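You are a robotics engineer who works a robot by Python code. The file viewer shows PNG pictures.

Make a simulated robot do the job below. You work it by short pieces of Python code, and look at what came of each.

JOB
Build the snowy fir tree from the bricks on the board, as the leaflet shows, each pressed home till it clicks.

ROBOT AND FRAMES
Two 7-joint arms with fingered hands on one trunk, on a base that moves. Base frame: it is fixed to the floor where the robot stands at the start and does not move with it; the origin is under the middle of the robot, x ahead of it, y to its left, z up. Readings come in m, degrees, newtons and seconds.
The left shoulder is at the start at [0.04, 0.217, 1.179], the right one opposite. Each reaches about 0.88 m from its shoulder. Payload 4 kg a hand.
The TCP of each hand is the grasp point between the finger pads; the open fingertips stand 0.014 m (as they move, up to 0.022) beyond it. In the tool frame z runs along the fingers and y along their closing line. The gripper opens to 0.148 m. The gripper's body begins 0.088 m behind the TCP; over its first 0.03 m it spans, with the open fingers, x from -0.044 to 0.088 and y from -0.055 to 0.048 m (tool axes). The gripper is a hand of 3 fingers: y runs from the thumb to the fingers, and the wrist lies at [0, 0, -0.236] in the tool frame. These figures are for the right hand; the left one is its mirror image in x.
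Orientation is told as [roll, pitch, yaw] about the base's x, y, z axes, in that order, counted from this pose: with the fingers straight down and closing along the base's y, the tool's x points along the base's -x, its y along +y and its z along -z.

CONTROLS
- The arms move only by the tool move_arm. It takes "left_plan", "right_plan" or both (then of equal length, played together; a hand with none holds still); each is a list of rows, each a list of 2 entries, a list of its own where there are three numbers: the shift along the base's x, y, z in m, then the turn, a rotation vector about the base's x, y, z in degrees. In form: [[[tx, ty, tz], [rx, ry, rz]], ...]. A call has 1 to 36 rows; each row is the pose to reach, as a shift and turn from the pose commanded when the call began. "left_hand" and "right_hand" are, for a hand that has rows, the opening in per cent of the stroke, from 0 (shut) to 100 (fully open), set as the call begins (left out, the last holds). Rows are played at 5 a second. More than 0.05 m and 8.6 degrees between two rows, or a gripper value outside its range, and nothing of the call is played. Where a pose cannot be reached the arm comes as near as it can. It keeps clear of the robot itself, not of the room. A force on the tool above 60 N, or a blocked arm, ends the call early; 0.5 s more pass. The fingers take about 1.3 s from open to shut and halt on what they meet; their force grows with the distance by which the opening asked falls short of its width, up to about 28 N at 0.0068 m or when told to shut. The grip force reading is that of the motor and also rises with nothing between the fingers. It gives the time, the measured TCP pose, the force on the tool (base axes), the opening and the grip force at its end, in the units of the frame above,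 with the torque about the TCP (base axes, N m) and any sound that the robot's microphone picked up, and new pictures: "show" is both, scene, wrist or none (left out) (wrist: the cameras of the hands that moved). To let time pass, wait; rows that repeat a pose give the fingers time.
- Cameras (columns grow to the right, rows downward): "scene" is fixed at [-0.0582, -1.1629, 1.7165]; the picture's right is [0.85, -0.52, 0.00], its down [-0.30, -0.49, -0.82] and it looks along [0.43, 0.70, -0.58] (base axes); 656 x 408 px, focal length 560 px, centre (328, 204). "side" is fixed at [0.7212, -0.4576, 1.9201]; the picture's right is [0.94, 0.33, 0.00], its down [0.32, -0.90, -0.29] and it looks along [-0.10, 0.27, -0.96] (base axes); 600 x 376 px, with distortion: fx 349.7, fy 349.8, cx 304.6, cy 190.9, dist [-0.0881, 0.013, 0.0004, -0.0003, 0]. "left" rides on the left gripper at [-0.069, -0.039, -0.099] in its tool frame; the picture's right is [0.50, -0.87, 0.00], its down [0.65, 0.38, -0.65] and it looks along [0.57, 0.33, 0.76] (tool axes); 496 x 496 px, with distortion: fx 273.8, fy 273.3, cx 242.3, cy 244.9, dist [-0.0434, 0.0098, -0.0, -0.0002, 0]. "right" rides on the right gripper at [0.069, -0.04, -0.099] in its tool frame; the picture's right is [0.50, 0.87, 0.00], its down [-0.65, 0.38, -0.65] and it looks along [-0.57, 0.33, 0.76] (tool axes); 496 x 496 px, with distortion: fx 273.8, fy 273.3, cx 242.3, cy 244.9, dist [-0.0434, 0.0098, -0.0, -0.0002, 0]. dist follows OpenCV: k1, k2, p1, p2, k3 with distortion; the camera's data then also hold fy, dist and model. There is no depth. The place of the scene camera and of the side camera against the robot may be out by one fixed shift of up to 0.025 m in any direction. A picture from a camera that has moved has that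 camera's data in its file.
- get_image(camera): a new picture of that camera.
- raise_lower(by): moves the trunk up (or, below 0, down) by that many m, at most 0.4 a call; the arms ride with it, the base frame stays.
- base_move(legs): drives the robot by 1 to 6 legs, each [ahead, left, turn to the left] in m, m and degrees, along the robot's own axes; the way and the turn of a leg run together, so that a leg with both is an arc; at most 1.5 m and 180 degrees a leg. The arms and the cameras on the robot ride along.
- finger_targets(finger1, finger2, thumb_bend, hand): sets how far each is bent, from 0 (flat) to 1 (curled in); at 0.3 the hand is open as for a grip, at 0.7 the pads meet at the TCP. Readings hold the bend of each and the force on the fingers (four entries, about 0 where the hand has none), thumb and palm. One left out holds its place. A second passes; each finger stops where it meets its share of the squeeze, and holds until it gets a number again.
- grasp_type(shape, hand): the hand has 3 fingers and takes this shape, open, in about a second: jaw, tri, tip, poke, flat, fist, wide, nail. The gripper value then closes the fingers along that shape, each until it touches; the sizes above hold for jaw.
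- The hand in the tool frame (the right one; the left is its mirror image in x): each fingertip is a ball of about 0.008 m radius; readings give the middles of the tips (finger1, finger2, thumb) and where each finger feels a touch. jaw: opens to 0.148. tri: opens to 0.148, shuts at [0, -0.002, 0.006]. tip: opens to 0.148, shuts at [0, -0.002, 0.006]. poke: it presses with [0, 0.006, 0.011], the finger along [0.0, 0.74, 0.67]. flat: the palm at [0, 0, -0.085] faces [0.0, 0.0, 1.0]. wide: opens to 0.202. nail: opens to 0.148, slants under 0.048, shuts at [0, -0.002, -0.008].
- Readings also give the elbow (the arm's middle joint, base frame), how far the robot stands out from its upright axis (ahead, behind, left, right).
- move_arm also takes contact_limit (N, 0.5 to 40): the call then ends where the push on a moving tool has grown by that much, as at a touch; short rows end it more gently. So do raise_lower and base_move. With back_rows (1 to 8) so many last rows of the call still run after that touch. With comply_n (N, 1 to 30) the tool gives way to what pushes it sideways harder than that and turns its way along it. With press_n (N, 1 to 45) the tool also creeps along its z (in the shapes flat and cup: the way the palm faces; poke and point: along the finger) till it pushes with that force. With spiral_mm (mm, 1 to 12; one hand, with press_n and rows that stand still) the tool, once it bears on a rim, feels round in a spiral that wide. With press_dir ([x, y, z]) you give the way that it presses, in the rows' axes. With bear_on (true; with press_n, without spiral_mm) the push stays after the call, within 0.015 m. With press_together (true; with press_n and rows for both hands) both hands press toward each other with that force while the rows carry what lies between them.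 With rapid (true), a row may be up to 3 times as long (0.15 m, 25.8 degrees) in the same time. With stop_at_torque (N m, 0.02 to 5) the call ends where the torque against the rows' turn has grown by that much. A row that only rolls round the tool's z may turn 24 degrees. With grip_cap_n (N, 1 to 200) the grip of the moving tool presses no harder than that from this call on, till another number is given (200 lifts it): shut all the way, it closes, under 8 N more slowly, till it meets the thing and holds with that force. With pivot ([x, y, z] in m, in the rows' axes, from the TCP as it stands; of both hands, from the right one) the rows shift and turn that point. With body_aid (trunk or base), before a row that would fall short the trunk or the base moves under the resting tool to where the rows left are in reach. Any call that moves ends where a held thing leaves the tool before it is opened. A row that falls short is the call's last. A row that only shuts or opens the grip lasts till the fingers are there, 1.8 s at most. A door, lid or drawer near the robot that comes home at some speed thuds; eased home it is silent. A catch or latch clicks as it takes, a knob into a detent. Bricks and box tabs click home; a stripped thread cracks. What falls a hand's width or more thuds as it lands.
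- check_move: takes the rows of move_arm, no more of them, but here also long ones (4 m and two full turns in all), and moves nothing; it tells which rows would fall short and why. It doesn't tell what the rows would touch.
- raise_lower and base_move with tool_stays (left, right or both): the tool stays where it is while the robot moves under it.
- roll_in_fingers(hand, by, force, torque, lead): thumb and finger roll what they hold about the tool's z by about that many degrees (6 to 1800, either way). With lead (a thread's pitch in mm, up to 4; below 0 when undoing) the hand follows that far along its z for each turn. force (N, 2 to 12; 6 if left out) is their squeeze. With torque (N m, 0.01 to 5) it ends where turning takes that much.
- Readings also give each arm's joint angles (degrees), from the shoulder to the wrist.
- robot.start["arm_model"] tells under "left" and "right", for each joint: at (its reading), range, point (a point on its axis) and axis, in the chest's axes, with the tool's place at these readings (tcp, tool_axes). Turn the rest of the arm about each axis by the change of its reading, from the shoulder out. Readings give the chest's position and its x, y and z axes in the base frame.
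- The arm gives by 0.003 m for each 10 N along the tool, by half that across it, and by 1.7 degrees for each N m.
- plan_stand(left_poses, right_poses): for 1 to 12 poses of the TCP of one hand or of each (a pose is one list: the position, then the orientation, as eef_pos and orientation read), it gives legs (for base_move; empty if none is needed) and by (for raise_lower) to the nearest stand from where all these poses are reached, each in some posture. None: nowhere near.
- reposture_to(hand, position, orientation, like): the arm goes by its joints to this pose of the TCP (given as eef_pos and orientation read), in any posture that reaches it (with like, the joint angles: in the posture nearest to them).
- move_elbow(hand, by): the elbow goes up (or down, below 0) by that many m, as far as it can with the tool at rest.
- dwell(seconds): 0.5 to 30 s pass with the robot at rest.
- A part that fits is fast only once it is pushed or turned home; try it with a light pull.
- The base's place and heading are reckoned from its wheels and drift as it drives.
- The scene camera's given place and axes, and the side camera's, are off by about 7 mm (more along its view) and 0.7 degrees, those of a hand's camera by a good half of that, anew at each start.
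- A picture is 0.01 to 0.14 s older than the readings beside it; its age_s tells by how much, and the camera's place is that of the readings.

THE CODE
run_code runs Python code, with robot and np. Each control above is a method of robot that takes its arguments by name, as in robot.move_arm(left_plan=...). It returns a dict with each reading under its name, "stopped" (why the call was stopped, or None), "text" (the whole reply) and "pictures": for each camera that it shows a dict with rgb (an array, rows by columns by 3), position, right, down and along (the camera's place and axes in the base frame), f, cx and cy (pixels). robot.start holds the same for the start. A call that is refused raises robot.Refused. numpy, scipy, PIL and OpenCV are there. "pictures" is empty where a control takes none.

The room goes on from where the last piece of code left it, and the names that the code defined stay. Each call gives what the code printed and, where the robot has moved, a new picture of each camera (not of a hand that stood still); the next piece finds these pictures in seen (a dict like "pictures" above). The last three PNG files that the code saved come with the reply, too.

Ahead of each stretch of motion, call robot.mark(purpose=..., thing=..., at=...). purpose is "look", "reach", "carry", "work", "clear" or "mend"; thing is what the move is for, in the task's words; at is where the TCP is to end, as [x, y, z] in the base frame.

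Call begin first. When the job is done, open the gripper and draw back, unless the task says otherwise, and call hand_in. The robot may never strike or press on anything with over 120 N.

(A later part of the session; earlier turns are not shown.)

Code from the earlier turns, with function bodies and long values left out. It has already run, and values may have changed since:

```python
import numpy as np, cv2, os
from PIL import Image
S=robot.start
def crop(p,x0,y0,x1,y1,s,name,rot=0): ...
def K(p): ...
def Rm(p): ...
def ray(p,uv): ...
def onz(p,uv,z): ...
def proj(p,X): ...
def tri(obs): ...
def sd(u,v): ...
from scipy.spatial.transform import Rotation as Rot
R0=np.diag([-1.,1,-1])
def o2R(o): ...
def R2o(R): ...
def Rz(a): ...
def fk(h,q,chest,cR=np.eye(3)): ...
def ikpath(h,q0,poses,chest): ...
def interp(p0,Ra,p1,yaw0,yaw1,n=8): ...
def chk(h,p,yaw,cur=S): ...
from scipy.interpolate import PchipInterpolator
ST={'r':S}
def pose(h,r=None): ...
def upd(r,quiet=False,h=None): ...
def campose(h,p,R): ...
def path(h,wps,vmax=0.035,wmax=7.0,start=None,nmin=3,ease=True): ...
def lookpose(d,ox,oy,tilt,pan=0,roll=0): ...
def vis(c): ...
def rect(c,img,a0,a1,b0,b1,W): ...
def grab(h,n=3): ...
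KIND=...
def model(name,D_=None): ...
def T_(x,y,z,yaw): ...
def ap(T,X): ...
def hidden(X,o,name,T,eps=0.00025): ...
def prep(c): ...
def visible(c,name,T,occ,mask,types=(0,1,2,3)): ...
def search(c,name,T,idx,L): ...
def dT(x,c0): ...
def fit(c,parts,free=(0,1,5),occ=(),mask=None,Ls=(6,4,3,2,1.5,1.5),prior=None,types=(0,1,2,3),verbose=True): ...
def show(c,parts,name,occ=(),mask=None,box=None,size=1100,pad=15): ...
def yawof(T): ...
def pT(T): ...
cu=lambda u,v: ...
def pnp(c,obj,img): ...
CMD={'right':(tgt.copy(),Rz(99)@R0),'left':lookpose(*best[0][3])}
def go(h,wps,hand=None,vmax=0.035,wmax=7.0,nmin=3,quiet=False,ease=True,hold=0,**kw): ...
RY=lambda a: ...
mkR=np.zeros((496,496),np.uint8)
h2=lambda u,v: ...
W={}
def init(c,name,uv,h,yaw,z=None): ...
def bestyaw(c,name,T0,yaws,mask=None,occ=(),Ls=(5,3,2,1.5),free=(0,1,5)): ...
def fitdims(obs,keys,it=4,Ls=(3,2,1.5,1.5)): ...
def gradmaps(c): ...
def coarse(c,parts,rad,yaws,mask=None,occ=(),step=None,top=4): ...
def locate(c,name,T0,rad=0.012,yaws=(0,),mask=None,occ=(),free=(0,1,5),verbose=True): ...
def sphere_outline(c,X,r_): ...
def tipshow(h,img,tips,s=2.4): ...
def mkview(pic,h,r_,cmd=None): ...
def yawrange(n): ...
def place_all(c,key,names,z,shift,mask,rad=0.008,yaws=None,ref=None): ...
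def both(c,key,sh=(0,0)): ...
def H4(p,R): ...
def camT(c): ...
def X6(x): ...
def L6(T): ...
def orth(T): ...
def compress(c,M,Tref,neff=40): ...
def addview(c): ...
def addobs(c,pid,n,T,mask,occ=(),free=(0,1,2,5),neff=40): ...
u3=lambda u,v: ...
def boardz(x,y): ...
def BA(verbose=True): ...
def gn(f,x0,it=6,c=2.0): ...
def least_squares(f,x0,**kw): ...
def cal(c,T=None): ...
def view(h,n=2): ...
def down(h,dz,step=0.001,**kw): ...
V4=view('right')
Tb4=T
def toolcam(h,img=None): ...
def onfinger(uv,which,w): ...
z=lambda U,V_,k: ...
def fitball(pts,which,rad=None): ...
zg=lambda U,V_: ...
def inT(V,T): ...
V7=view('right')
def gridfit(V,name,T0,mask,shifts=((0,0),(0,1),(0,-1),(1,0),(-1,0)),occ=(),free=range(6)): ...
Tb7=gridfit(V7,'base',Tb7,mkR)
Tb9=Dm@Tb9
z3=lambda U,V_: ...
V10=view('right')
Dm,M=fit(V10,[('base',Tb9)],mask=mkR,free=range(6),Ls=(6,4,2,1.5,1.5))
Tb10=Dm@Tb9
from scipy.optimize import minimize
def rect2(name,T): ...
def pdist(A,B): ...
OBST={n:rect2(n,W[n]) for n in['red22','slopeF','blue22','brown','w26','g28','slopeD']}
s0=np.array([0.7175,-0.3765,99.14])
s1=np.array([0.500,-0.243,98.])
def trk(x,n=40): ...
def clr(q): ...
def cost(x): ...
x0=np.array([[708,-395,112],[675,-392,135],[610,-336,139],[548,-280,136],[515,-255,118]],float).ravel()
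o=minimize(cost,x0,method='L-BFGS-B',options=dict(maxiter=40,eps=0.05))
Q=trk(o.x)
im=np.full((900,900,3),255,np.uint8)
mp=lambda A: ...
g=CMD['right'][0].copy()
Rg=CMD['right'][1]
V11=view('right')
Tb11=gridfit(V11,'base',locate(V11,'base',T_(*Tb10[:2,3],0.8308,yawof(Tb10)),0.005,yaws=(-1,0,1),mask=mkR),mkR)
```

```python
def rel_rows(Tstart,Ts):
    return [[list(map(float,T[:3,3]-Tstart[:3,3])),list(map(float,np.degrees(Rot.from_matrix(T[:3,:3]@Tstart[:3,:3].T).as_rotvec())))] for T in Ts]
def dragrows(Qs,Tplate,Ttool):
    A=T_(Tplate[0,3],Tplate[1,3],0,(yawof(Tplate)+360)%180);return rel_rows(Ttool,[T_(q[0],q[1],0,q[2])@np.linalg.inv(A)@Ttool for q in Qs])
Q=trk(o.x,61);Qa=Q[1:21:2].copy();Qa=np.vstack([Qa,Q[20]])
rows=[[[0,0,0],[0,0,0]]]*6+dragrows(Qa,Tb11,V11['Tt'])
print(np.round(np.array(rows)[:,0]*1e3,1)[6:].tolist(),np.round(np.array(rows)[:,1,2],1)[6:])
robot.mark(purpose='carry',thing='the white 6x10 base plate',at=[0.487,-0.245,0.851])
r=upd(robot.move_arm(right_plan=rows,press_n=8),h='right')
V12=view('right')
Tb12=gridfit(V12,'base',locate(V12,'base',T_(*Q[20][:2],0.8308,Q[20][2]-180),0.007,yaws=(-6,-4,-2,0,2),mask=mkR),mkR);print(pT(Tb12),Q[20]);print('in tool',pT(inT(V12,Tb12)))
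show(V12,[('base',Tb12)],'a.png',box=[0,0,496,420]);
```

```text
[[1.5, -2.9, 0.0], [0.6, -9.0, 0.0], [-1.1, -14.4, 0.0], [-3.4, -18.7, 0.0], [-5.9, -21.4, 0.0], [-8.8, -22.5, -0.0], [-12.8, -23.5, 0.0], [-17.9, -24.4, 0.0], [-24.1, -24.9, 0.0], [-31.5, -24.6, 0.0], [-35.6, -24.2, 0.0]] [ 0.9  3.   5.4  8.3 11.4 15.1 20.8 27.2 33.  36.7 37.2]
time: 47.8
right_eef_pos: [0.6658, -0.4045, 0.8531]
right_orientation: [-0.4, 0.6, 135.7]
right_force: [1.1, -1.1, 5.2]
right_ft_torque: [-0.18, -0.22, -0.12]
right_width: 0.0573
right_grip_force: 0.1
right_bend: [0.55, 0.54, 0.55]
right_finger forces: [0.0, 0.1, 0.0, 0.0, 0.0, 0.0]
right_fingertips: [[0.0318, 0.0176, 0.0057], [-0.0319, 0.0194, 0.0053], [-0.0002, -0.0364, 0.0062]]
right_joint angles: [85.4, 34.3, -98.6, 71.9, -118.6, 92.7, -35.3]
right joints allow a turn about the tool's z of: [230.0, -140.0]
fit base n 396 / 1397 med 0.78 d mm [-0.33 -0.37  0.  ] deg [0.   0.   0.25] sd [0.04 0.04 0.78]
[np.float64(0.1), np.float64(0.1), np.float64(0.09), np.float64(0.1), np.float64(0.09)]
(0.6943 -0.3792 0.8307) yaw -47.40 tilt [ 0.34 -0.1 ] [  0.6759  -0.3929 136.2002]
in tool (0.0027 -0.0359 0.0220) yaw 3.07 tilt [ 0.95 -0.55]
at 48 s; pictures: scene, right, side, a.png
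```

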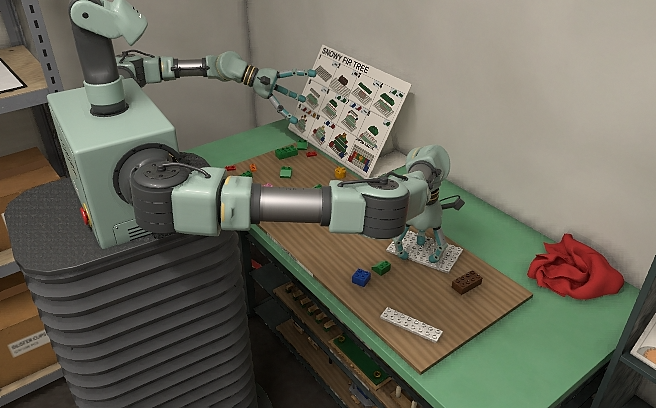

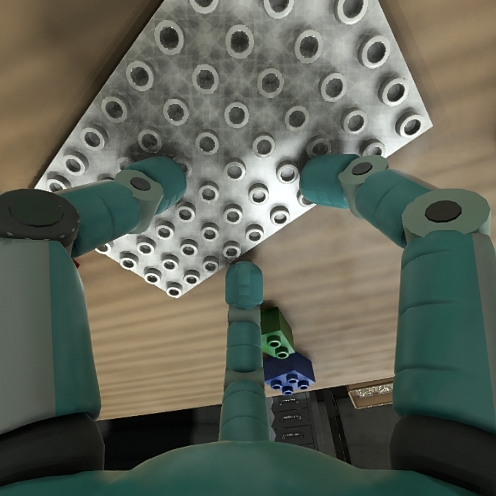

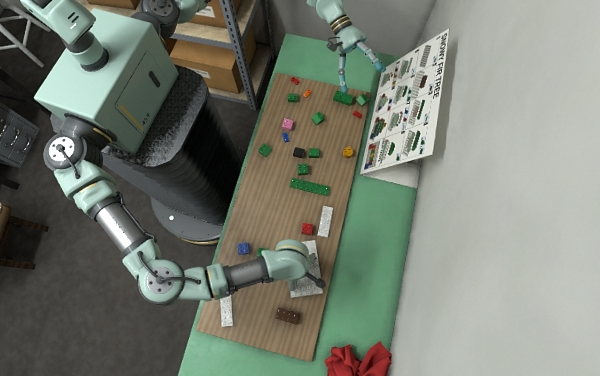

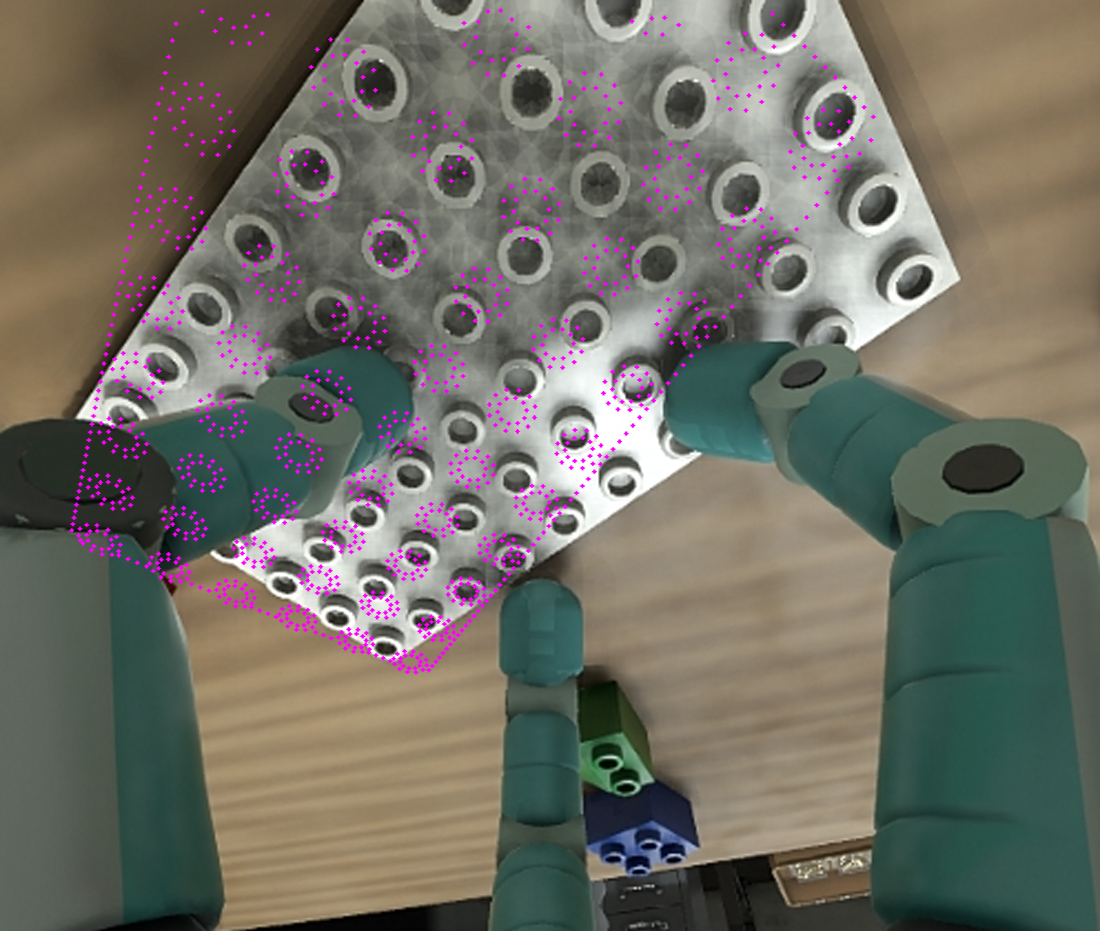

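```python
for nm,k,uv in[('dist','t',(141,183.5)),('mid','t',(39,209)),('dist','f',(360,170)),('mid','f',(440,212))]: print(nm,k,onfinger(uv,k,0.009 if nm=='dist' else 0.011).round(1))
FJ=dict(r=[8,36,67,82.5,90],mid=[(46,-45),(56,-47),(65,-50),(65.5,-50),(68,-52)],dist=[(21,-15),(45,-17),(68,-17),(77,-17.7),(82,-20)])
def fingerchain(tip):
    """joint centres in the tool frame from a reported tip"""
    tip=np.array(tip,float);r_=np.hypot(*tip[:2])*1e3;er=np.r_[tip[:2]/np.hypot(*tip[:2]),0];ez=np.array([0,0,1.]);dz=tip[2]*1e3-6
    g_=lambda k,j:np.interp(r_,FJ['r'],[a[j] for a in FJ[k]])
    return [(er*33+ez*-92)/1e3,(er*g_('mid',0)+ez*g_('mid',1))/1e3,(er*g_('dist',0)+ez*(g_('dist',1)+dz))/1e3,(er*r_+ez*(4.2+dz))/1e3]
def fingerballs(tips):
    B=[]
    for t in tips:
        ch_=fingerchain(t)
        for (a,b),(r0,r1) in zip(zip(ch_[:-1],ch_[1:]),[(.013,.013),(.0125,.011),(.011,.0103)]):
            for s in np.linspace(0,1,9): B.append((a+(b-a)*s,r0+(r1-r0)*s))
    return B
def fmask(h,tips=None,grow=3):
    tips=ST['r'][h+'_fingertips'] if tips is None else tips;c=toolcam(h);m=np.zeros((496,496),np.uint8)
    for X,r_ in fingerballs(tips):
        d=(X-c['position']);
        if d@c['along']<0.02: continue
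        uv=sphere_outline(c,X,r_)
        if np.abs(uv-248).max()<900: cv2.fillConvexPoly(m,cv2.convexHull(np.round(uv).astype(np.int32)),1)
    m[435 if h=='right' else 403:]=1
    return cv2.dilate(m,np.ones((2*grow+1,2*grow+1),np.uint8))
def view(h,n=2):
    c=grab(h,n);c['cmd']=CMD[h];c['mask']=fmask(h);return cal(c)
V12['mask']=fmask('right')
T=locate(V12,'base',T_(0.685,-0.395,0.8308,112-180),0.012,yaws=range(-10,11,2),mask=V12['mask'])
Tb12=gridfit(V12,'base',T,V12['mask']);print(pT(Tb12),Q[20]);print('in tool',pT(inT(V12,Tb12)))
im=show(V12,[('base',Tb12)],None,box=[0,0,496,496],mask=V12['mask'],size=992)
cs,_=cv2.findContours(cv2.resize(V12['mask'],(992,992)),cv2.RETR_LIST,cv2.CHAIN_APPROX_NONE);cv2.drawContours(im,cs,-1,(255,255,0),1);Image.fromarray(im).save('a.png')
```

```text
dist t [ 43.3 -15.7]
mid t [ 58.8 -45. ]
dist f [ 49.4 -12.5]
mid f [ 57.  -45.4]
fit base n 1002 / 1045 med 0.48 d mm [ 0.38 -0.12  0.  ] deg [ 0.    0.   -0.44] sd [0.02 0.02 0.34]
[np.float64(0.76), np.float64(0.59), np.float64(0.59), np.float64(0.68), np.float64(0.69)]
(0.6907 -0.3937 0.8302) yaw -62.46 tilt [0.03 0.  ] [  0.6759  -0.3929 136.2002]
in tool (0.0103 -0.0231 0.0226) yaw 18.13 tilt [ 0.65 -0.4 ]
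at 48 s; pictures: a.png
```

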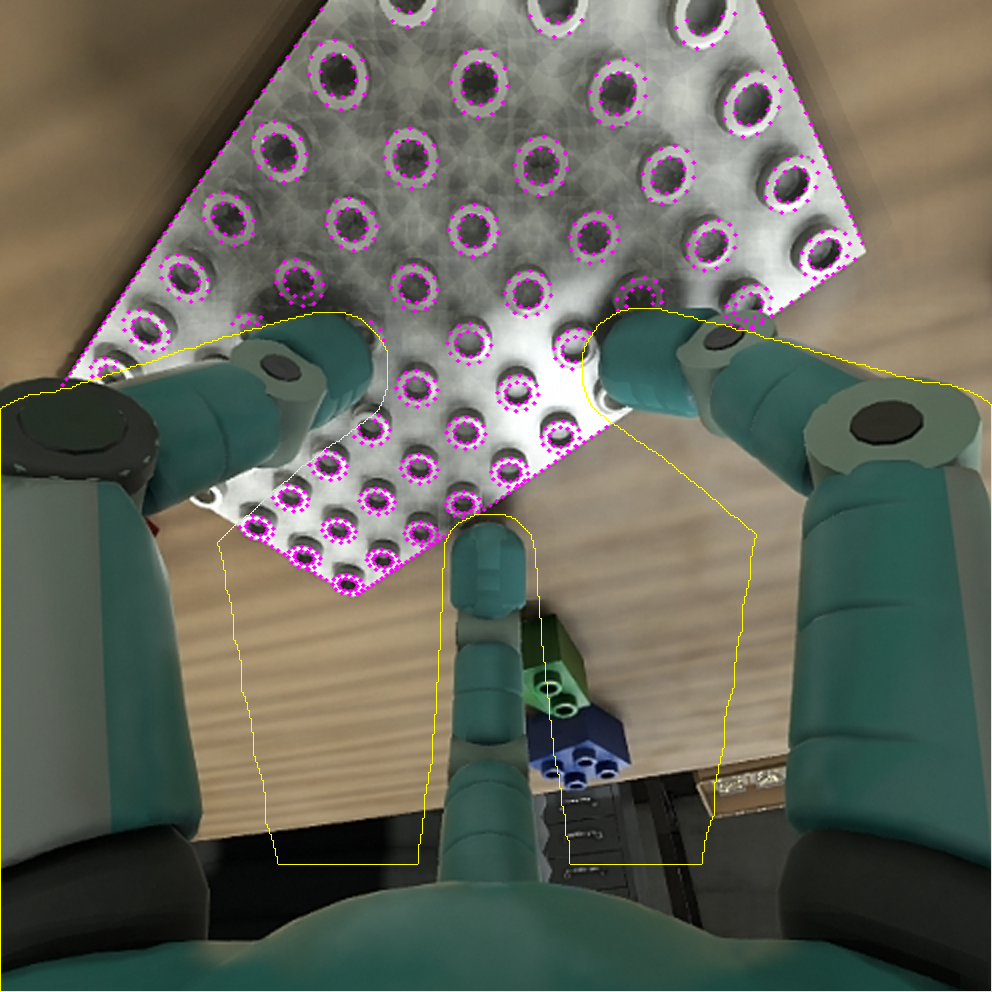

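```python
import itertools
def fingerchain(tip):
    tip=np.array(tip,float);r_=np.hypot(*tip[:2])*1e3;er=np.r_[tip[:2]/np.hypot(*tip[:2]),0];ez=np.array([0,0,1.]);dz=tip[2]*1e3-6
    g_=lambda k,j:np.interp(r_,FJ['r'],[a[j] for a in FJ[k]])
    return [(er*38+ez*-90)/1e3,(er*g_('mid',0)+ez*g_('mid',1))/1e3,(er*g_('dist',0)+ez*(g_('dist',1)+dz))/1e3,(er*r_+ez*(4.2+dz))/1e3]
FJ=dict(r=[8,36,67,82.5,90],mid=[(50,-42),(59,-45),(65,-50),(65.5,-50),(68,-52)],dist=[(24,-11),(46.5,-14),(68,-17),(77,-17.7),(82,-20)])
def fingerballs(tips):
    B=[]
    for t in tips:
        ch_=fingerchain(t)
        for (a,b),(r0,r1) in zip(zip(ch_[:-1],ch_[1:]),[(.0105,.011),(.011,.011),(.0118,.0103)]):
            for s in np.linspace(0,1,9): B.append((a+(b-a)*s,r0+(r1-r0)*s))
    return B
G=inT(V12,Tb12);hol=np.array([(x,y,0) for x in range(-64,65,16) for y in range(-32,33,16)])*1e-3;Ht=ap(G,hol)[:,:2]
dirs=np.array([[.866,.5],[-.866,.5],[0,-1]]);res=[]
for yaw in np.arange(-12,12.1,0.5):
    dd=dirs@Rz(yaw)[:2,:2].T;nn=np.c_[-dd[:,1],dd[:,0]];a=Ht@nn.T
    Ssum=a[:,None,None,0]+a[None,:,None,1]+a[None,None,:,2]
    for i,j,k in zip(*np.where(abs(Ssum)<0.0008)):
        c=np.linalg.lstsq(nn,[a[i,0],a[j,1],a[k,2]],rcond=None)[0];rr=((Ht[[i,j,k]]-c)*dd).sum(1)
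        if rr.min()>0.028 and rr.max()<0.08:
            cen=hol[[i,j,k]].mean(0);sp=np.linalg.norm(hol[[i,j,k]]-cen,axis=1)
            res.append((sp.mean()*1e3-0.3*np.linalg.norm(cen)*1e3-0.15*abs(yaw)-0.2*np.linalg.norm(c)*1e3-0.3*np.ptp(rr)*1e3/2,yaw,c,rr,hol[[i,j,k],:2],abs(Ssum[i,j,k])))
res.sort(key=lambda x:-x[0])
for x in res[:8]: print(round(x[0],1),x[1],(x[2]*1e3).round(1),(x[3]*1e3).round(1),(x[4]*1e3).tolist(),round(x[5]*1e3,2))
print(V12['Tt'][:3,3],V12['tcp'])
```

```text
38.1 -12.0 [ -2.6 -27.2] [77.5 36.9 37. ] [[64.0, 0.0], [-32.0, -32.0], [-32.0, 32.0]] 0.33
37.9 -6.0 [ -5.7 -20.1] [78.8 30.  43.5] [[64.0, -16.0], [-32.0, -32.0], [-32.0, 32.0]] 0.41
37.3 0.0 [  5.1 -23.1] [70.4 40.7 35.4] [[64.0, -16.0], [-32.0, -32.0], [-16.0, 32.0]] 0.3
37.1 6.0 [  0.8 -16.5] [74.6 33.8 42.2] [[64.0, -32.0], [-32.0, -32.0], [-16.0, 32.0]] 0.38
35.8 12.0 [ -2.7 -21.5] [65.5 44.7 37.8] [[48.0, -32.0], [-48.0, -32.0], [-16.0, 32.0]] 0.21
35.1 12.0 [ 12.5 -16.5] [65.5 44.7 37.8] [[64.0, -32.0], [-32.0, -32.0], [0.0, 32.0]] 0.21
35.1 1.0 [  4.2 -21.3] [54.7 39.  37.2] [[48.0, -16.0], [-32.0, -32.0], [-16.0, 32.0]] 0.71
35.0 1.5 [  4.2 -21.4] [54.7 39.1 37.1] [[48.0, -16.0], [-32.0, -32.0], [-16.0, 32.0]] 0.43
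[ 0.6669 -0.403   0.8525] [ 0.6658 -0.4045  0.8531]
at 48 s; pictures: none, as the robot has not moved
```

```python
CMD['right']=(V12['Tt'][:3,3]-[0,0,0.0012],RY(99.14+37.2))
g0=CMD['right'][0].copy();Rg=CMD['right'][1];sh=V12['Tt'][:3,:3]@np.array([0.0051,-0.0231,0]);sh[2]=0
robot.mark(purpose='mend',thing='the hold on the white 6x10 base plate',at=list(g0+sh))
r=go('right',[(g0+[0,0,0.008],Rg),(g0+sh*0.5+[0,0,0.011],Rg),(g0+sh+[0,0,0.010],Rg)],vmax=0.012,quiet=True)
r=upd(robot.finger_targets(finger1=0.364,finger2=0.524,thumb_bend=0.552,hand='right'),h='right')
V13=view('right')
Tb13=gridfit(V13,'base',locate(V13,'base',Tb12,0.005,yaws=(-1,0,1),mask=V13['mask']),V13['mask']);print(pT(Tb13));G=inT(V13,Tb13);print('in tool',pT(G))
print('tips on plate',ap(np.linalg.inv(G),np.array(r['right_fingertips']))*1e3)
for n in['slopeF','blue22','red22']:
    try: print(n,pT(locate(V13,n,W[n],0.004,mask=V13['mask'])),pT(W[n]))
    except Exception as e: print(n,'hidden')
```

```text
time: 50.0
right_eef_pos: [0.6849, -0.3906, 0.8612]
right_orientation: [-0.1, 0.1, 136.2]
right_force: [0.6, -0.3, -0.1]
right_mean force: [0.27, 0.09, 0.06]
right_ft_torque: [0.02, 0.02, -0.01]
right_width: 0.0783
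right_grip_force: 0.1
right_bend: [0.37, 0.52, 0.55]
right_finger forces: [0.0, 0.0, 0.1, 0.1, 0.0, 0.0]
right_fingertips: [[0.0605, 0.0352, 0.0054], [-0.0351, 0.0214, 0.0059], [-0.0004, -0.0363, 0.0059]]
right_joint angles: [86.3, 30.0, -98.8, 65.0, -116.8, 94.1, -39.4]
fit base n 1098 / 1145 med 0.27 d mm [ 0.24 -0.17  0.  ] deg [ 0.  0. -0.] sd [0.02 0.02 0.32]
[np.float64(0.75), np.float64(0.62), np.float64(0.62), np.float64(0.65), np.float64(0.66)]
(0.6900 -0.3940 0.8298) yaw -61.46 tilt [0.07 0.06]
in tool (0.0055 0.0015 0.0303) yaw 17.66 tilt [ 0.05 -0.26]
tips on plate [[ 62.6723 -15.5882  24.7992]
 [-32.6102 -31.4314  24.2713]
 [-17.0451  34.0745  24.5677]]
fit slopeF n 134 / 135 med 0.19 d mm [-0.64 -0.52  0.  ] deg [0.   0.   0.25] sd [0.14 0.07 5.54]
slopeF (0.5629 -0.3930 0.8305) yaw 100.34 tilt [-0.08  0.08] (0.5598 -0.3929 0.8305) yaw 100.09 tilt [-0.08  0.08]
fit blue22 n 161 / 179 med 0.19 d mm [ 0.25 -0.17  0.  ] deg [ 0.    0.   -0.23] sd [0.14 0.08 7.06]
blue22 (0.5021 -0.4004 0.8304) yaw 27.36 tilt [-0.08  0.08] (0.4990 -0.4003 0.8304) yaw 27.60 tilt [-0.08  0.08]
fit red22 n 32 / 34 med 0.20 d mm [-0.22  0.31  0.  ] deg [0.   0.   0.45] sd [ 0.39  0.23 34.02]
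red22 (0.6634 -0.2790 0.8305) yaw 10.59 tilt [-0.08  0.08] (0.6609 -0.2782 0.8305) yaw 10.14 tilt [-0.08  0.08]
at 50 s; pictures: scene, right, side
```

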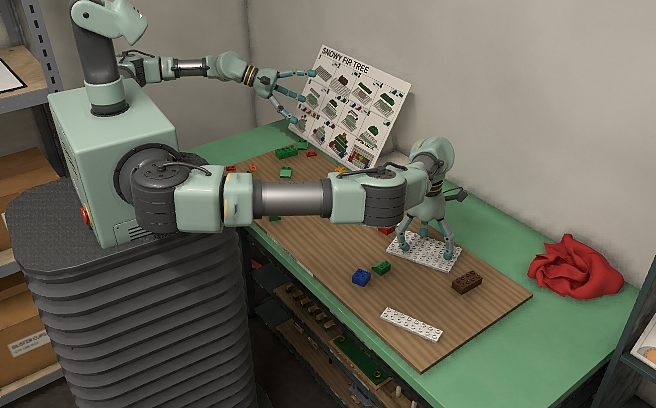

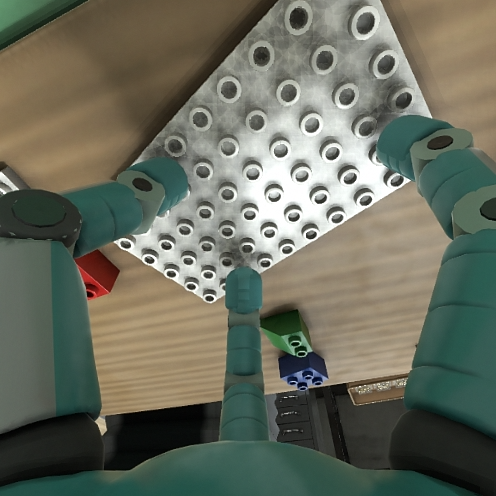

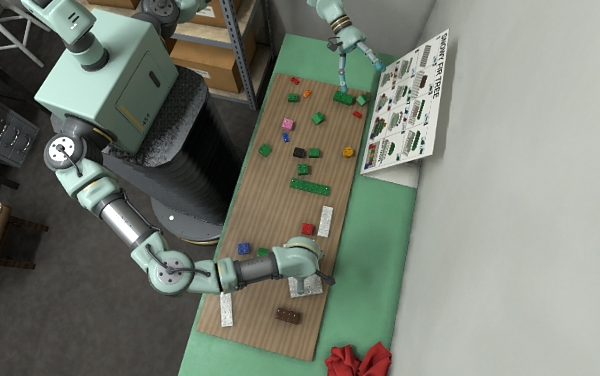

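```python
def anchor(V,parts,occ=(),rad=0.004,free=(0,1,2,5),verbose=True,prior=(.003,.003,.002,.004,.004,.01)):
    """correct the picture's pose so that the resting parts fall on their mapped places"""
    ps=[(n,W[n]) if isinstance(n,str) else n for n in parts];ps=[p for p in ps if len(visible(V,*p,list(occ)+ps,V['mask']))>25]
    D0,s=coarse(V,ps,rad,(0,),V['mask'],occ);ps2=[(n,D0@T) for n,T in ps]
    Dm,M=fit(V,ps2,mask=V['mask'],occ=occ,free=free,Ls=(2.5,2,1.5,1.5),prior=prior,verbose=verbose)
    Tt=np.linalg.inv(Dm@D0)@V['Tt']
    if verbose: print('anchored on',[p[0] for p in ps],'shift',((Tt-V['Tt'])[:3,3]*1e3).round(1))
    return cal(V,Tt)
Va=anchor(V13,['slopeF','blue22','red22'],occ=[('base',Tb13)]);Tp=Va['Tt']@G;print(pT(Tp))
q0=np.array([*Tp[:2,3],yawof(Tp)+180]);qe=np.array([0.6759,-0.3929,137.0])
Qa=[q0+(qe-q0)*s for s in[.06,.2,.4,.6,.8,.94,1]];print([round(clr(q)*1e3,1) for q in Qa])
rows=[[[0,0,0],[0,0,0]]]*5+dragrows(Qa,Tp,Va['Tt'])
robot.mark(purpose='carry',thing='the white 6x10 base plate',at=[0.50,-0.243,0.852])
r=upd(robot.move_arm(right_plan=rows,press_n=8),h='right')
V14=view('right')
T=gridfit(V14,'base',locate(V14,'base',V14['Tt']@H4(G[:3,3]-[0,0,0.008],G[:3,:3]),0.007,yaws=range(-14,3,2),mask=V14['mask']),V14['mask']);G14=inT(V14,T);print('in tool',pT(G14))
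Va=anchor(V14,['slopeF','blue22','red22'],occ=[('base',T)]);Tp=Va['Tt']@G14;print(pT(Tp))
show(V14,[('base',T)],'a.png',box=[0,0,496,420],mask=V14['mask']);
```

```text
fit slopeF n 312 / 331 med 0.18 d mm [-0.75  0.55 -0.59] deg [ 0.    0.   -0.05] sd [0.14 0.05 0.08 0.88]
anchored on ['slopeF', 'blue22', 'red22'] shift [-1.9  0.2  0.6]
(0.6881 -0.3938 0.8304) yaw -61.42 tilt [0.07 0.06]
[np.float64(13.0), np.float64(10.0), np.float64(8.4), np.float64(7.5), np.float64(6.9), np.float64(6.8), np.float64(6.8)]
time: 53.0
right_eef_pos: [0.6704, -0.3898, 0.8528]
right_orientation: [-0.2, 0.6, 154.6]
right_force: [-2.2, 1.6, 12.4]
right_ft_torque: [-0.58, -0.4, 0.06]
right_width: 0.0797
right_grip_force: 0.1
right_bend: [0.35, 0.52, 0.55]
right_finger forces: [0.1, 0.3, 0.1, 0.0, 0.2, 0.0]
right_fingertips: [[0.0619, 0.0356, 0.0046], [-0.0363, 0.0219, 0.0056], [-0.0004, -0.0363, 0.0059]]
right_touch: [-, [-0.037, 0.0179, 0.015], -]
right_joint angles: [86.4, 31.9, -100.6, 69.8, -116.1, 91.4, -53.7]
right joints allow a turn about the tool's z of: [250.0, -120.0]
fit base n 447 / 1144 med 0.79 d mm [-0.54 -0.58  0.  ] deg [0.  0.  0.8] sd [0.04 0.04 0.73]
[np.float64(0.18), np.float64(0.18), np.float64(0.16), np.float64(0.15), np.float64(0.16)]
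in tool (0.0157 -0.0047 0.0227) yaw 30.77 tilt [ 0.64 -1.57]
Traceback (most recent call last):
  File "code52", line 18, in <module>
    Va=anchor(V14,['slopeF','blue22','red22'],occ=[('base',T)]);Tp=Va['Tt']@G14;print(pT(Tp))
  File "code52", line 5, in anchor
    D0,s=coarse(V,ps,rad,(0,),V['mask'],occ);ps2=[(n,D0@T) for n,T in ps]
         ~~~~~~^^^^^^^^^^^^^^^^^^^^^^^^^^^^^
  File "code21", line 9, in coarse
    gx,gy=gradmaps(c);c0=parts[0][1][:3,3];res=[]
                         ~~~~~^^^
IndexError: list index out of range
at 53 s; pictures: scene, right, side
```

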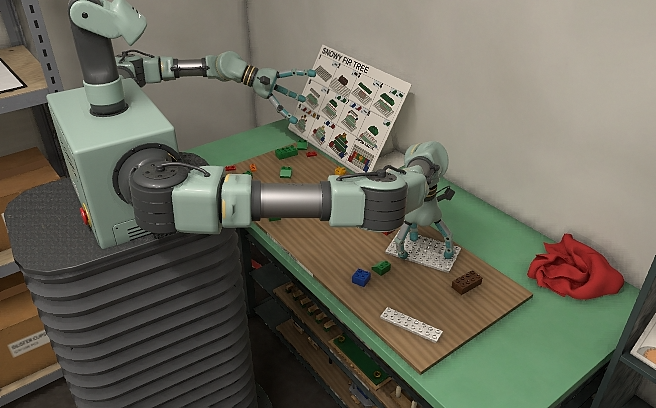

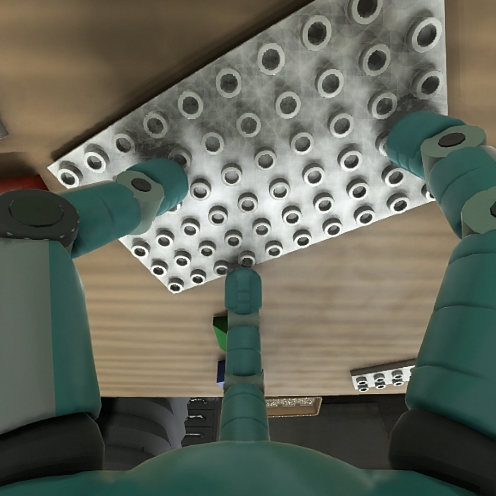

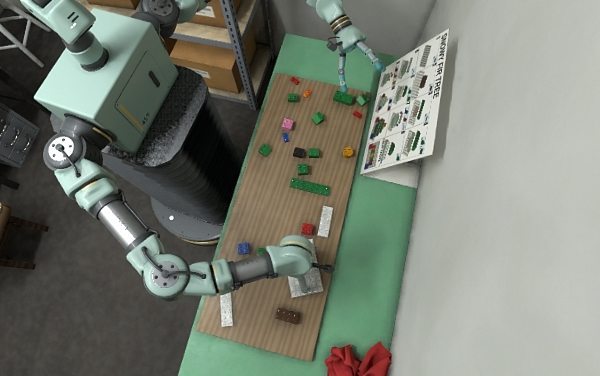

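```python
T=gridfit(V14,'base',locate(V14,'base',T_(0.683,-0.395,0.8305,-61),0.012,yaws=range(-8,9,2),mask=V14['mask']),V14['mask']);G14=inT(V14,T);print(pT(T),'in tool',pT(G14));Tb14=T
print('tips on plate',ap(np.linalg.inv(G14),np.array(r['right_fingertips']))*1e3, 'touch',ap(np.linalg.inv(G14),np.array([-0.037,0.0179,0.015]))*1e3)
print('V12 tips on plate',ap(np.linalg.inv(inT(V12,Tb12)),np.array(V12['r']['right_fingertips']))*1e3)
print('V10 tips on plate',ap(np.linalg.inv(inT(V10,Tb10)),np.array(V10['r']['right_fingertips']))*1e3)
print('V7 tips on plate',ap(np.linalg.inv(inT(V7,Tb7)),np.array(V7['r']['right_fingertips']))*1e3)
print('V4 tips on plate',ap(np.linalg.inv(inT(V4,Tb4)),np.array(V4['r']['right_fingertips']))*1e3)
for V in(V12,V14):
    R_=V['Tt'][:3,:3];F=R_.T@np.array(V['r']['right_force']);M_=R_.T@np.array(V['r']['right_ft_torque']);print('F',F,'M',M_,'load at',np.array([-M_[1],M_[0]])/F[2]*1e3)
show(V14,[('base',T)],'a.png',box=[0,0,496,420],mask=V14['mask']);crop(V14,100,90,496,330,3.8,'b.png')
```

```text
fit base n 942 / 1191 med 0.98 d mm [-0.25 -0.7   0.  ] deg [ 0.    0.   -0.11] sd [0.02 0.03 0.49]
[np.float64(0.73), np.float64(0.58), np.float64(0.57), np.float64(0.67), np.float64(0.66)]
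(0.6876 -0.3938 0.8326) yaw -58.93 tilt [0.09 0.17] in tool (0.0148 -0.0018 0.0230) yaw 33.41 tilt [ 0.48 -0.44]
tips on plate [[ 59.8685  -5.5083  18.5104]
 [-29.6432 -48.1303  16.7956]
 [-31.7236  20.2188  17.2476]] touch [-32.4047 -45.0728   7.4214]
V12 tips on plate [[ 32.9437 -32.1397  16.8566]
 [-27.0363 -53.6657  16.5163]
 [-14.2621   9.2321  16.3696]]
V10 tips on plate [[ 66.4478 -54.9477   8.408 ]
 [-66.7485 -53.66     9.4793]
 [  2.1537  45.7177  11.1229]]
V7 tips on plate [[ 71.2431 -76.5311  10.6058]
 [-70.2538 -75.2771  10.7022]
 [  0.8403  47.8186  15.4302]]
V4 tips on plate [[ 71.8587 -61.999    7.9348]
 [-71.7457 -62.855    8.1616]
 [  0.1292  61.8759   8.1668]]
F [ 1.6129 -0.0165 -5.1825] M [0.0237 0.2839 0.1184] load at [54.7894 -4.5693]
F [ -2.5722  -0.552  -12.4193] M [-0.3506  0.6105 -0.0656] load at [49.1605 28.2318]
at 53 s; pictures: a.png, b.png
```

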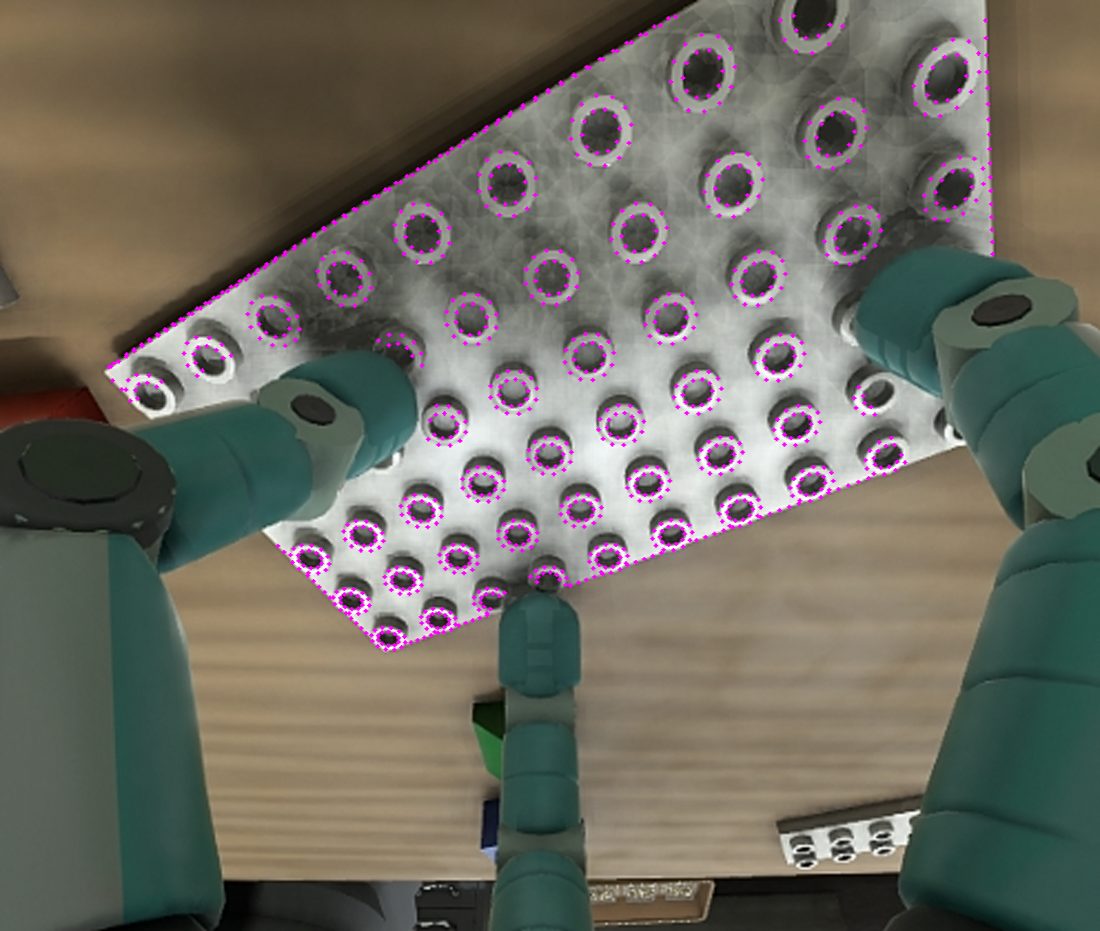

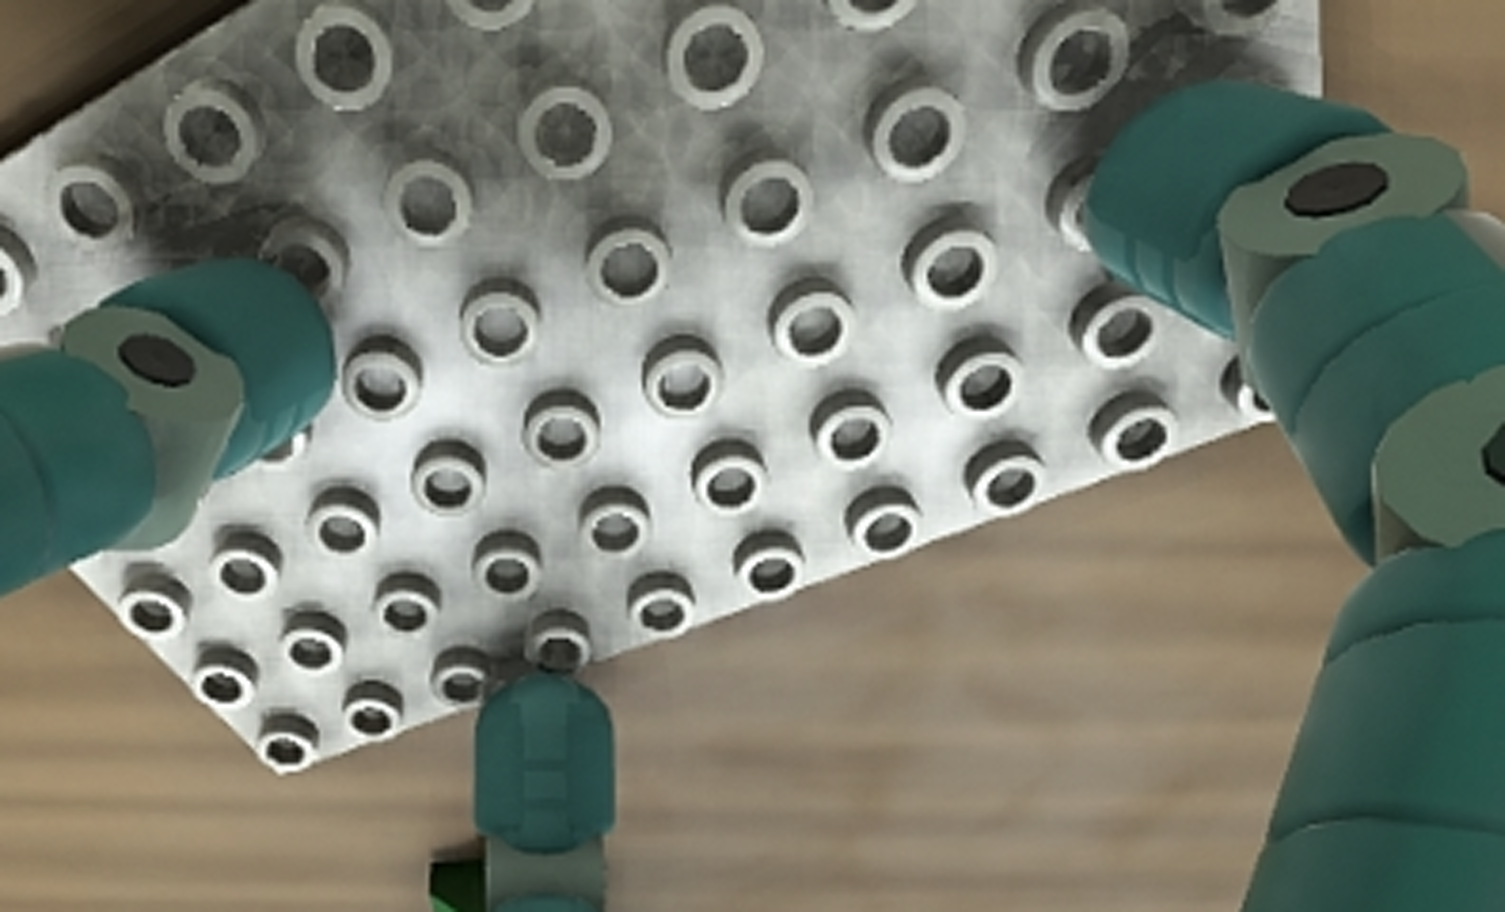

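```python
CMD['right']=(np.r_[V14['Tt'][:2,3],0.851],RY(154.7))
g0=CMD['right'][0].copy();Rg=CMD['right'][1]
robot.mark(purpose='mend',thing='the hold on the white 6x10 base plate',at=[0.671,-0.404,0.846])
r=go('right',[(g0+[0,0,0.016],Rg)],vmax=0.01,quiet=True)
V15=view('right')
Tb15=gridfit(V15,'base',locate(V15,'base',T_(*Tb14[:2,3],0.8305,yawof(Tb14)),0.005,yaws=(-1,0,1),mask=V15['mask']),V15['mask']);G=inT(V15,Tb15);print(pT(Tb15),'in tool',pT(G))
def aim(V,Ttarget,h=None,flat=True):
    """commanded pose that takes the tool from where V saw it to Ttarget"""
    h=h or V['hand'];p,R=V['cmd'];dy=yawof(Ttarget@np.linalg.inv(V['Tt']))
    return p+(Ttarget[:3,3]-V['Tt'][:3,3]),Rz(dy)@R
def toolT(p,yaw): return H4(p,RY(yaw))
def yawR(R): return np.degrees(np.arctan2(*(R@R0.T)[[1,0],0]))
yp=yawof(Tb15)+180;c0=Tb15[:3,3]+Rz(yp)@[0,0.0205,0]+[0,0,0.0142+0.0008]
p,R=aim(V15,toolT(c0,yp));print(p,yawR(R))
tips=ap(toolT(c0,yp),np.array(S['right_fingertips']));print(tips)
print([[round(pdist(t[:2]+np.array([[0,0],[1e-5,0],[1e-5,1e-5],[0,1e-5]]),B)*1e3) for B in OBST.values()] for t in tips])
```

```text
fit base n 1187 / 1236 med 0.54 d mm [ 0.25 -0.1   0.  ] deg [ 0.    0.   -0.24] sd [0.02 0.02 0.33]
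[np.float64(0.74), np.float64(0.59), np.float64(0.56), np.float64(0.67), np.float64(0.67)]
(0.6880 -0.3918 0.8314) yaw -59.13 tilt [0.09 0.04] in tool (0.0149 -0.0031 0.0351) yaw 33.60 tilt [ 0.1  -0.43]
[ 0.6705 -0.403   0.847 ] 121.09851023696558
[[ 0.672  -0.4838  0.8411]
 [ 0.5986 -0.3618  0.8402]
 [ 0.7412 -0.36    0.8403]]
[[189, 122, 170, 39, 200, 326, 445], [82, 29, 90, 173, 125, 198, 303], [92, 168, 226, 161, 80, 212, 391]]
at 54 s; pictures: scene, right, side
```

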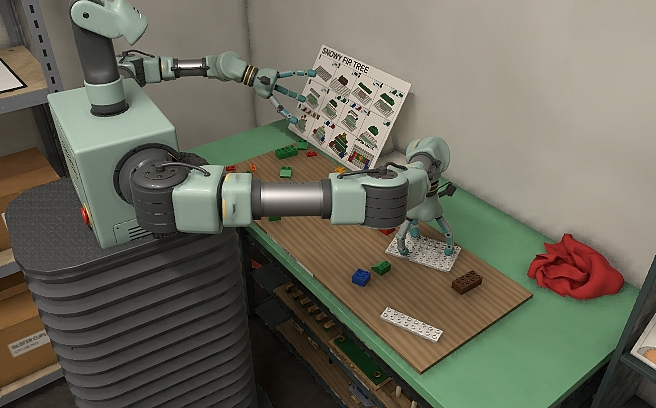

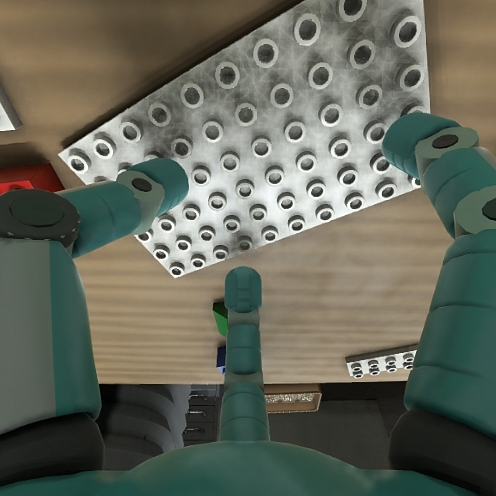

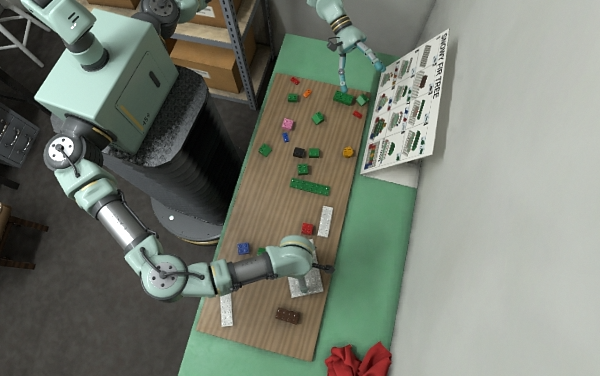

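```python
def toolfor(Tpart,yaw,off):
    """tool pose (fingers down, this yaw) that has the part's origin at off in the tool frame"""
    R=RY(yaw);return H4(Tpart[:3,3]-R@np.array(off),R)
def ptd(p,B): return pdist(p[:2]+np.array([[0,0],[1e-5,0],[1e-5,1e-5],[0,1e-5]]),B)
tips95=np.array([[.068,.0393,.006],[-.068,.0393,.006],[0,-.0786,.006]])
Ta=toolfor(Tb15,yp,[-0.007,-0.0195,0.0150]);pa,Ra=aim(V15,Ta)
Tb_=toolfor(T_(0.681,-0.401,Tb15[2,3],0),141.2,[-0.007,-0.0222,0.0150]);pb,Rb=aim(V15,Tb_)
for T in(Ta,Tb_): print([min(round(ptd(t,B)*1e3) for B in OBST.values()) for t in ap(T,tips95)])
p0=CMD['right'][0]
r=go('right',[(np.r_[pa[:2],p0[2]-0.002],Ra),(pa+[0,0,0.009],Ra),(pa,Ra)],hand=95,vmax=0.006,wmax=6,hold=1)
V16=view('right')
Tb16=gridfit(V16,'base',locate(V16,'base',Tb15,0.005,yaws=(-1,0,1),mask=V16['mask']),V16['mask']);G=inT(V16,Tb16);print(pT(Tb16),'in tool',pT(G))
print('tips on plate',ap(np.linalg.inv(G),np.array(r['right_fingertips']))*1e3)
```

```text
[36, 34, 88]
[25, 17, 79]
time: 56.7
right_eef_pos: [0.673, -0.4099, 0.846]
right_orientation: [0.0, -0.1, 121.2]
right_force: [0.2, -0.1, 0.8]
right_ft_torque: [0.01, -0.04, -0.01]
right_width: 0.1416
right_grip_force: 0.1
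right_bend: [0.32, 0.32, 0.32]
right_finger forces: [0.0, 0.0, 0.0, 0.0, 0.1, 0.0]
right_fingertips: [[0.0682, 0.0399, 0.006], [-0.0676, 0.0391, 0.0067], [-0.0002, -0.0787, 0.0061]]
right_joint angles: [84.3, 33.3, -97.8, 68.0, -118.3, 93.1, -24.1]
right joints allow a turn about the tool's z of: [220.0, -150.0]
fit base n 1399 / 1429 med 0.20 d mm [0.17 0.06 0.  ] deg [ 0.    0.   -0.01] sd [0.01 0.01 0.23]
[np.float64(0.8), np.float64(0.71), np.float64(0.64), np.float64(0.73), np.float64(0.69)]
(0.6875 -0.3940 0.8315) yaw -59.14 tilt [-0.02  0.03] in tool (-0.0063 -0.0198 0.0160) yaw 0.28 tilt [-0.1  -0.06]
tips on plate [[ 74.7986 -59.3908   9.8037]
 [-61.0047 -59.2545   9.3513]
 [  5.8193  58.8732   9.954 ]]
at 57 s; pictures: scene, right, side
```

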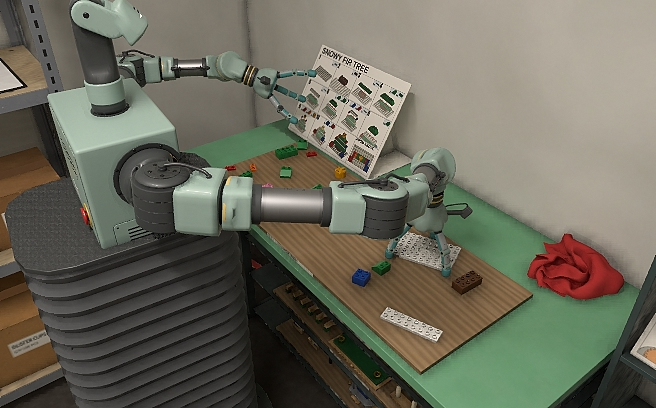

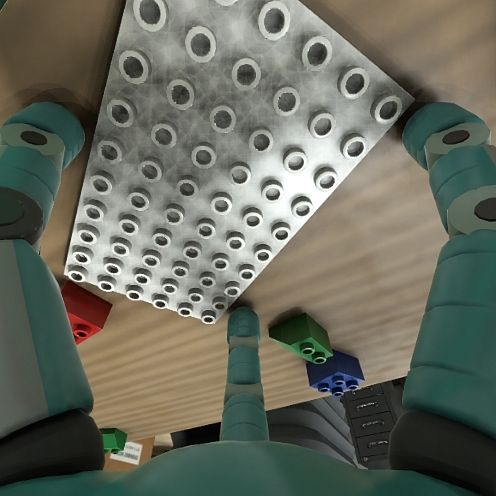

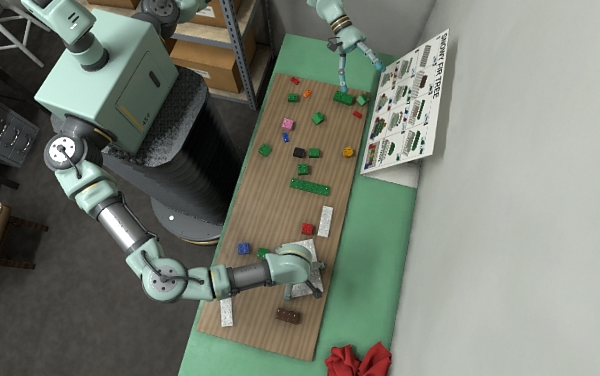

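```python
robot.mark(purpose='carry',thing='the white 6x10 base plate',at=list(pb))
pb2=pb-[0,0,0.0013]
r=go('right',[(pa*0.85+pb*0.15-[0,0,0.0012],Rz(2)@Ra),(pb2,Rb)],vmax=0.004,wmax=3,hold=1)
V17=view('right')
T=gridfit(V17,'base',locate(V17,'base',T_(0.681,-0.401,0.831,136.7-180),0.006,yaws=range(-5,6),mask=V17['mask']),V17['mask']);G=inT(V17,T);print('in tool',pT(G))
Va=anchor(V17,['slopeF','blue22','red22'],occ=[('base',T)]);Tp=Va['Tt']@G;print(pT(Tp))
show(V17,[('base',T)],'a.png',box=[0,0,496,420],mask=V17['mask']);
```

```text
time: 59.1
right_eef_pos: [0.6702, -0.425, 0.8454]
right_orientation: [-0.3, 0.1, 141.2]
right_force: [0.4, 0.8, 5.0]
right_ft_torque: [-0.17, 0.11, 0.0]
right_width: 0.1409
right_grip_force: 0.1
right_bend: [0.32, 0.32, 0.32]
right_finger forces: [0.1, 0.0, 0.1, 0.1, 0.0, 0.1]
right_fingertips: [[0.0679, 0.0391, 0.0065], [-0.0676, 0.0391, 0.0067], [0.0, -0.0777, 0.0056]]
right_joint angles: [85.3, 34.9, -99.9, 68.3, -116.0, 91.1, -44.7]
right joints allow a turn about the tool's z of: [240.0, -130.0]
fit base n 500 / 1435 med 0.80 d mm [-0.21  0.01  0.  ] deg [0.   0.   0.02] sd [0.04 0.04 0.71]
[np.float64(0.12), np.float64(0.13), np.float64(0.11), np.float64(0.11), np.float64(0.12)]
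in tool (-0.0097 -0.0350 0.0158) yaw 8.05 tilt [-0.13  0.15]
fit slopeF n 39 / 39 med 0.17 d mm [-0.37 -0.74  0.38] deg [0.   0.   0.25] sd [1.68 0.62 1.04 6.72]
anchored on ['slopeF'] shift [ 0.1 -2.  -0.4]
(0.6868 -0.3906 0.8310) yaw -47.14 tilt [-0.52 -0.36]
at 59 s; pictures: scene, right, side, a.png
```

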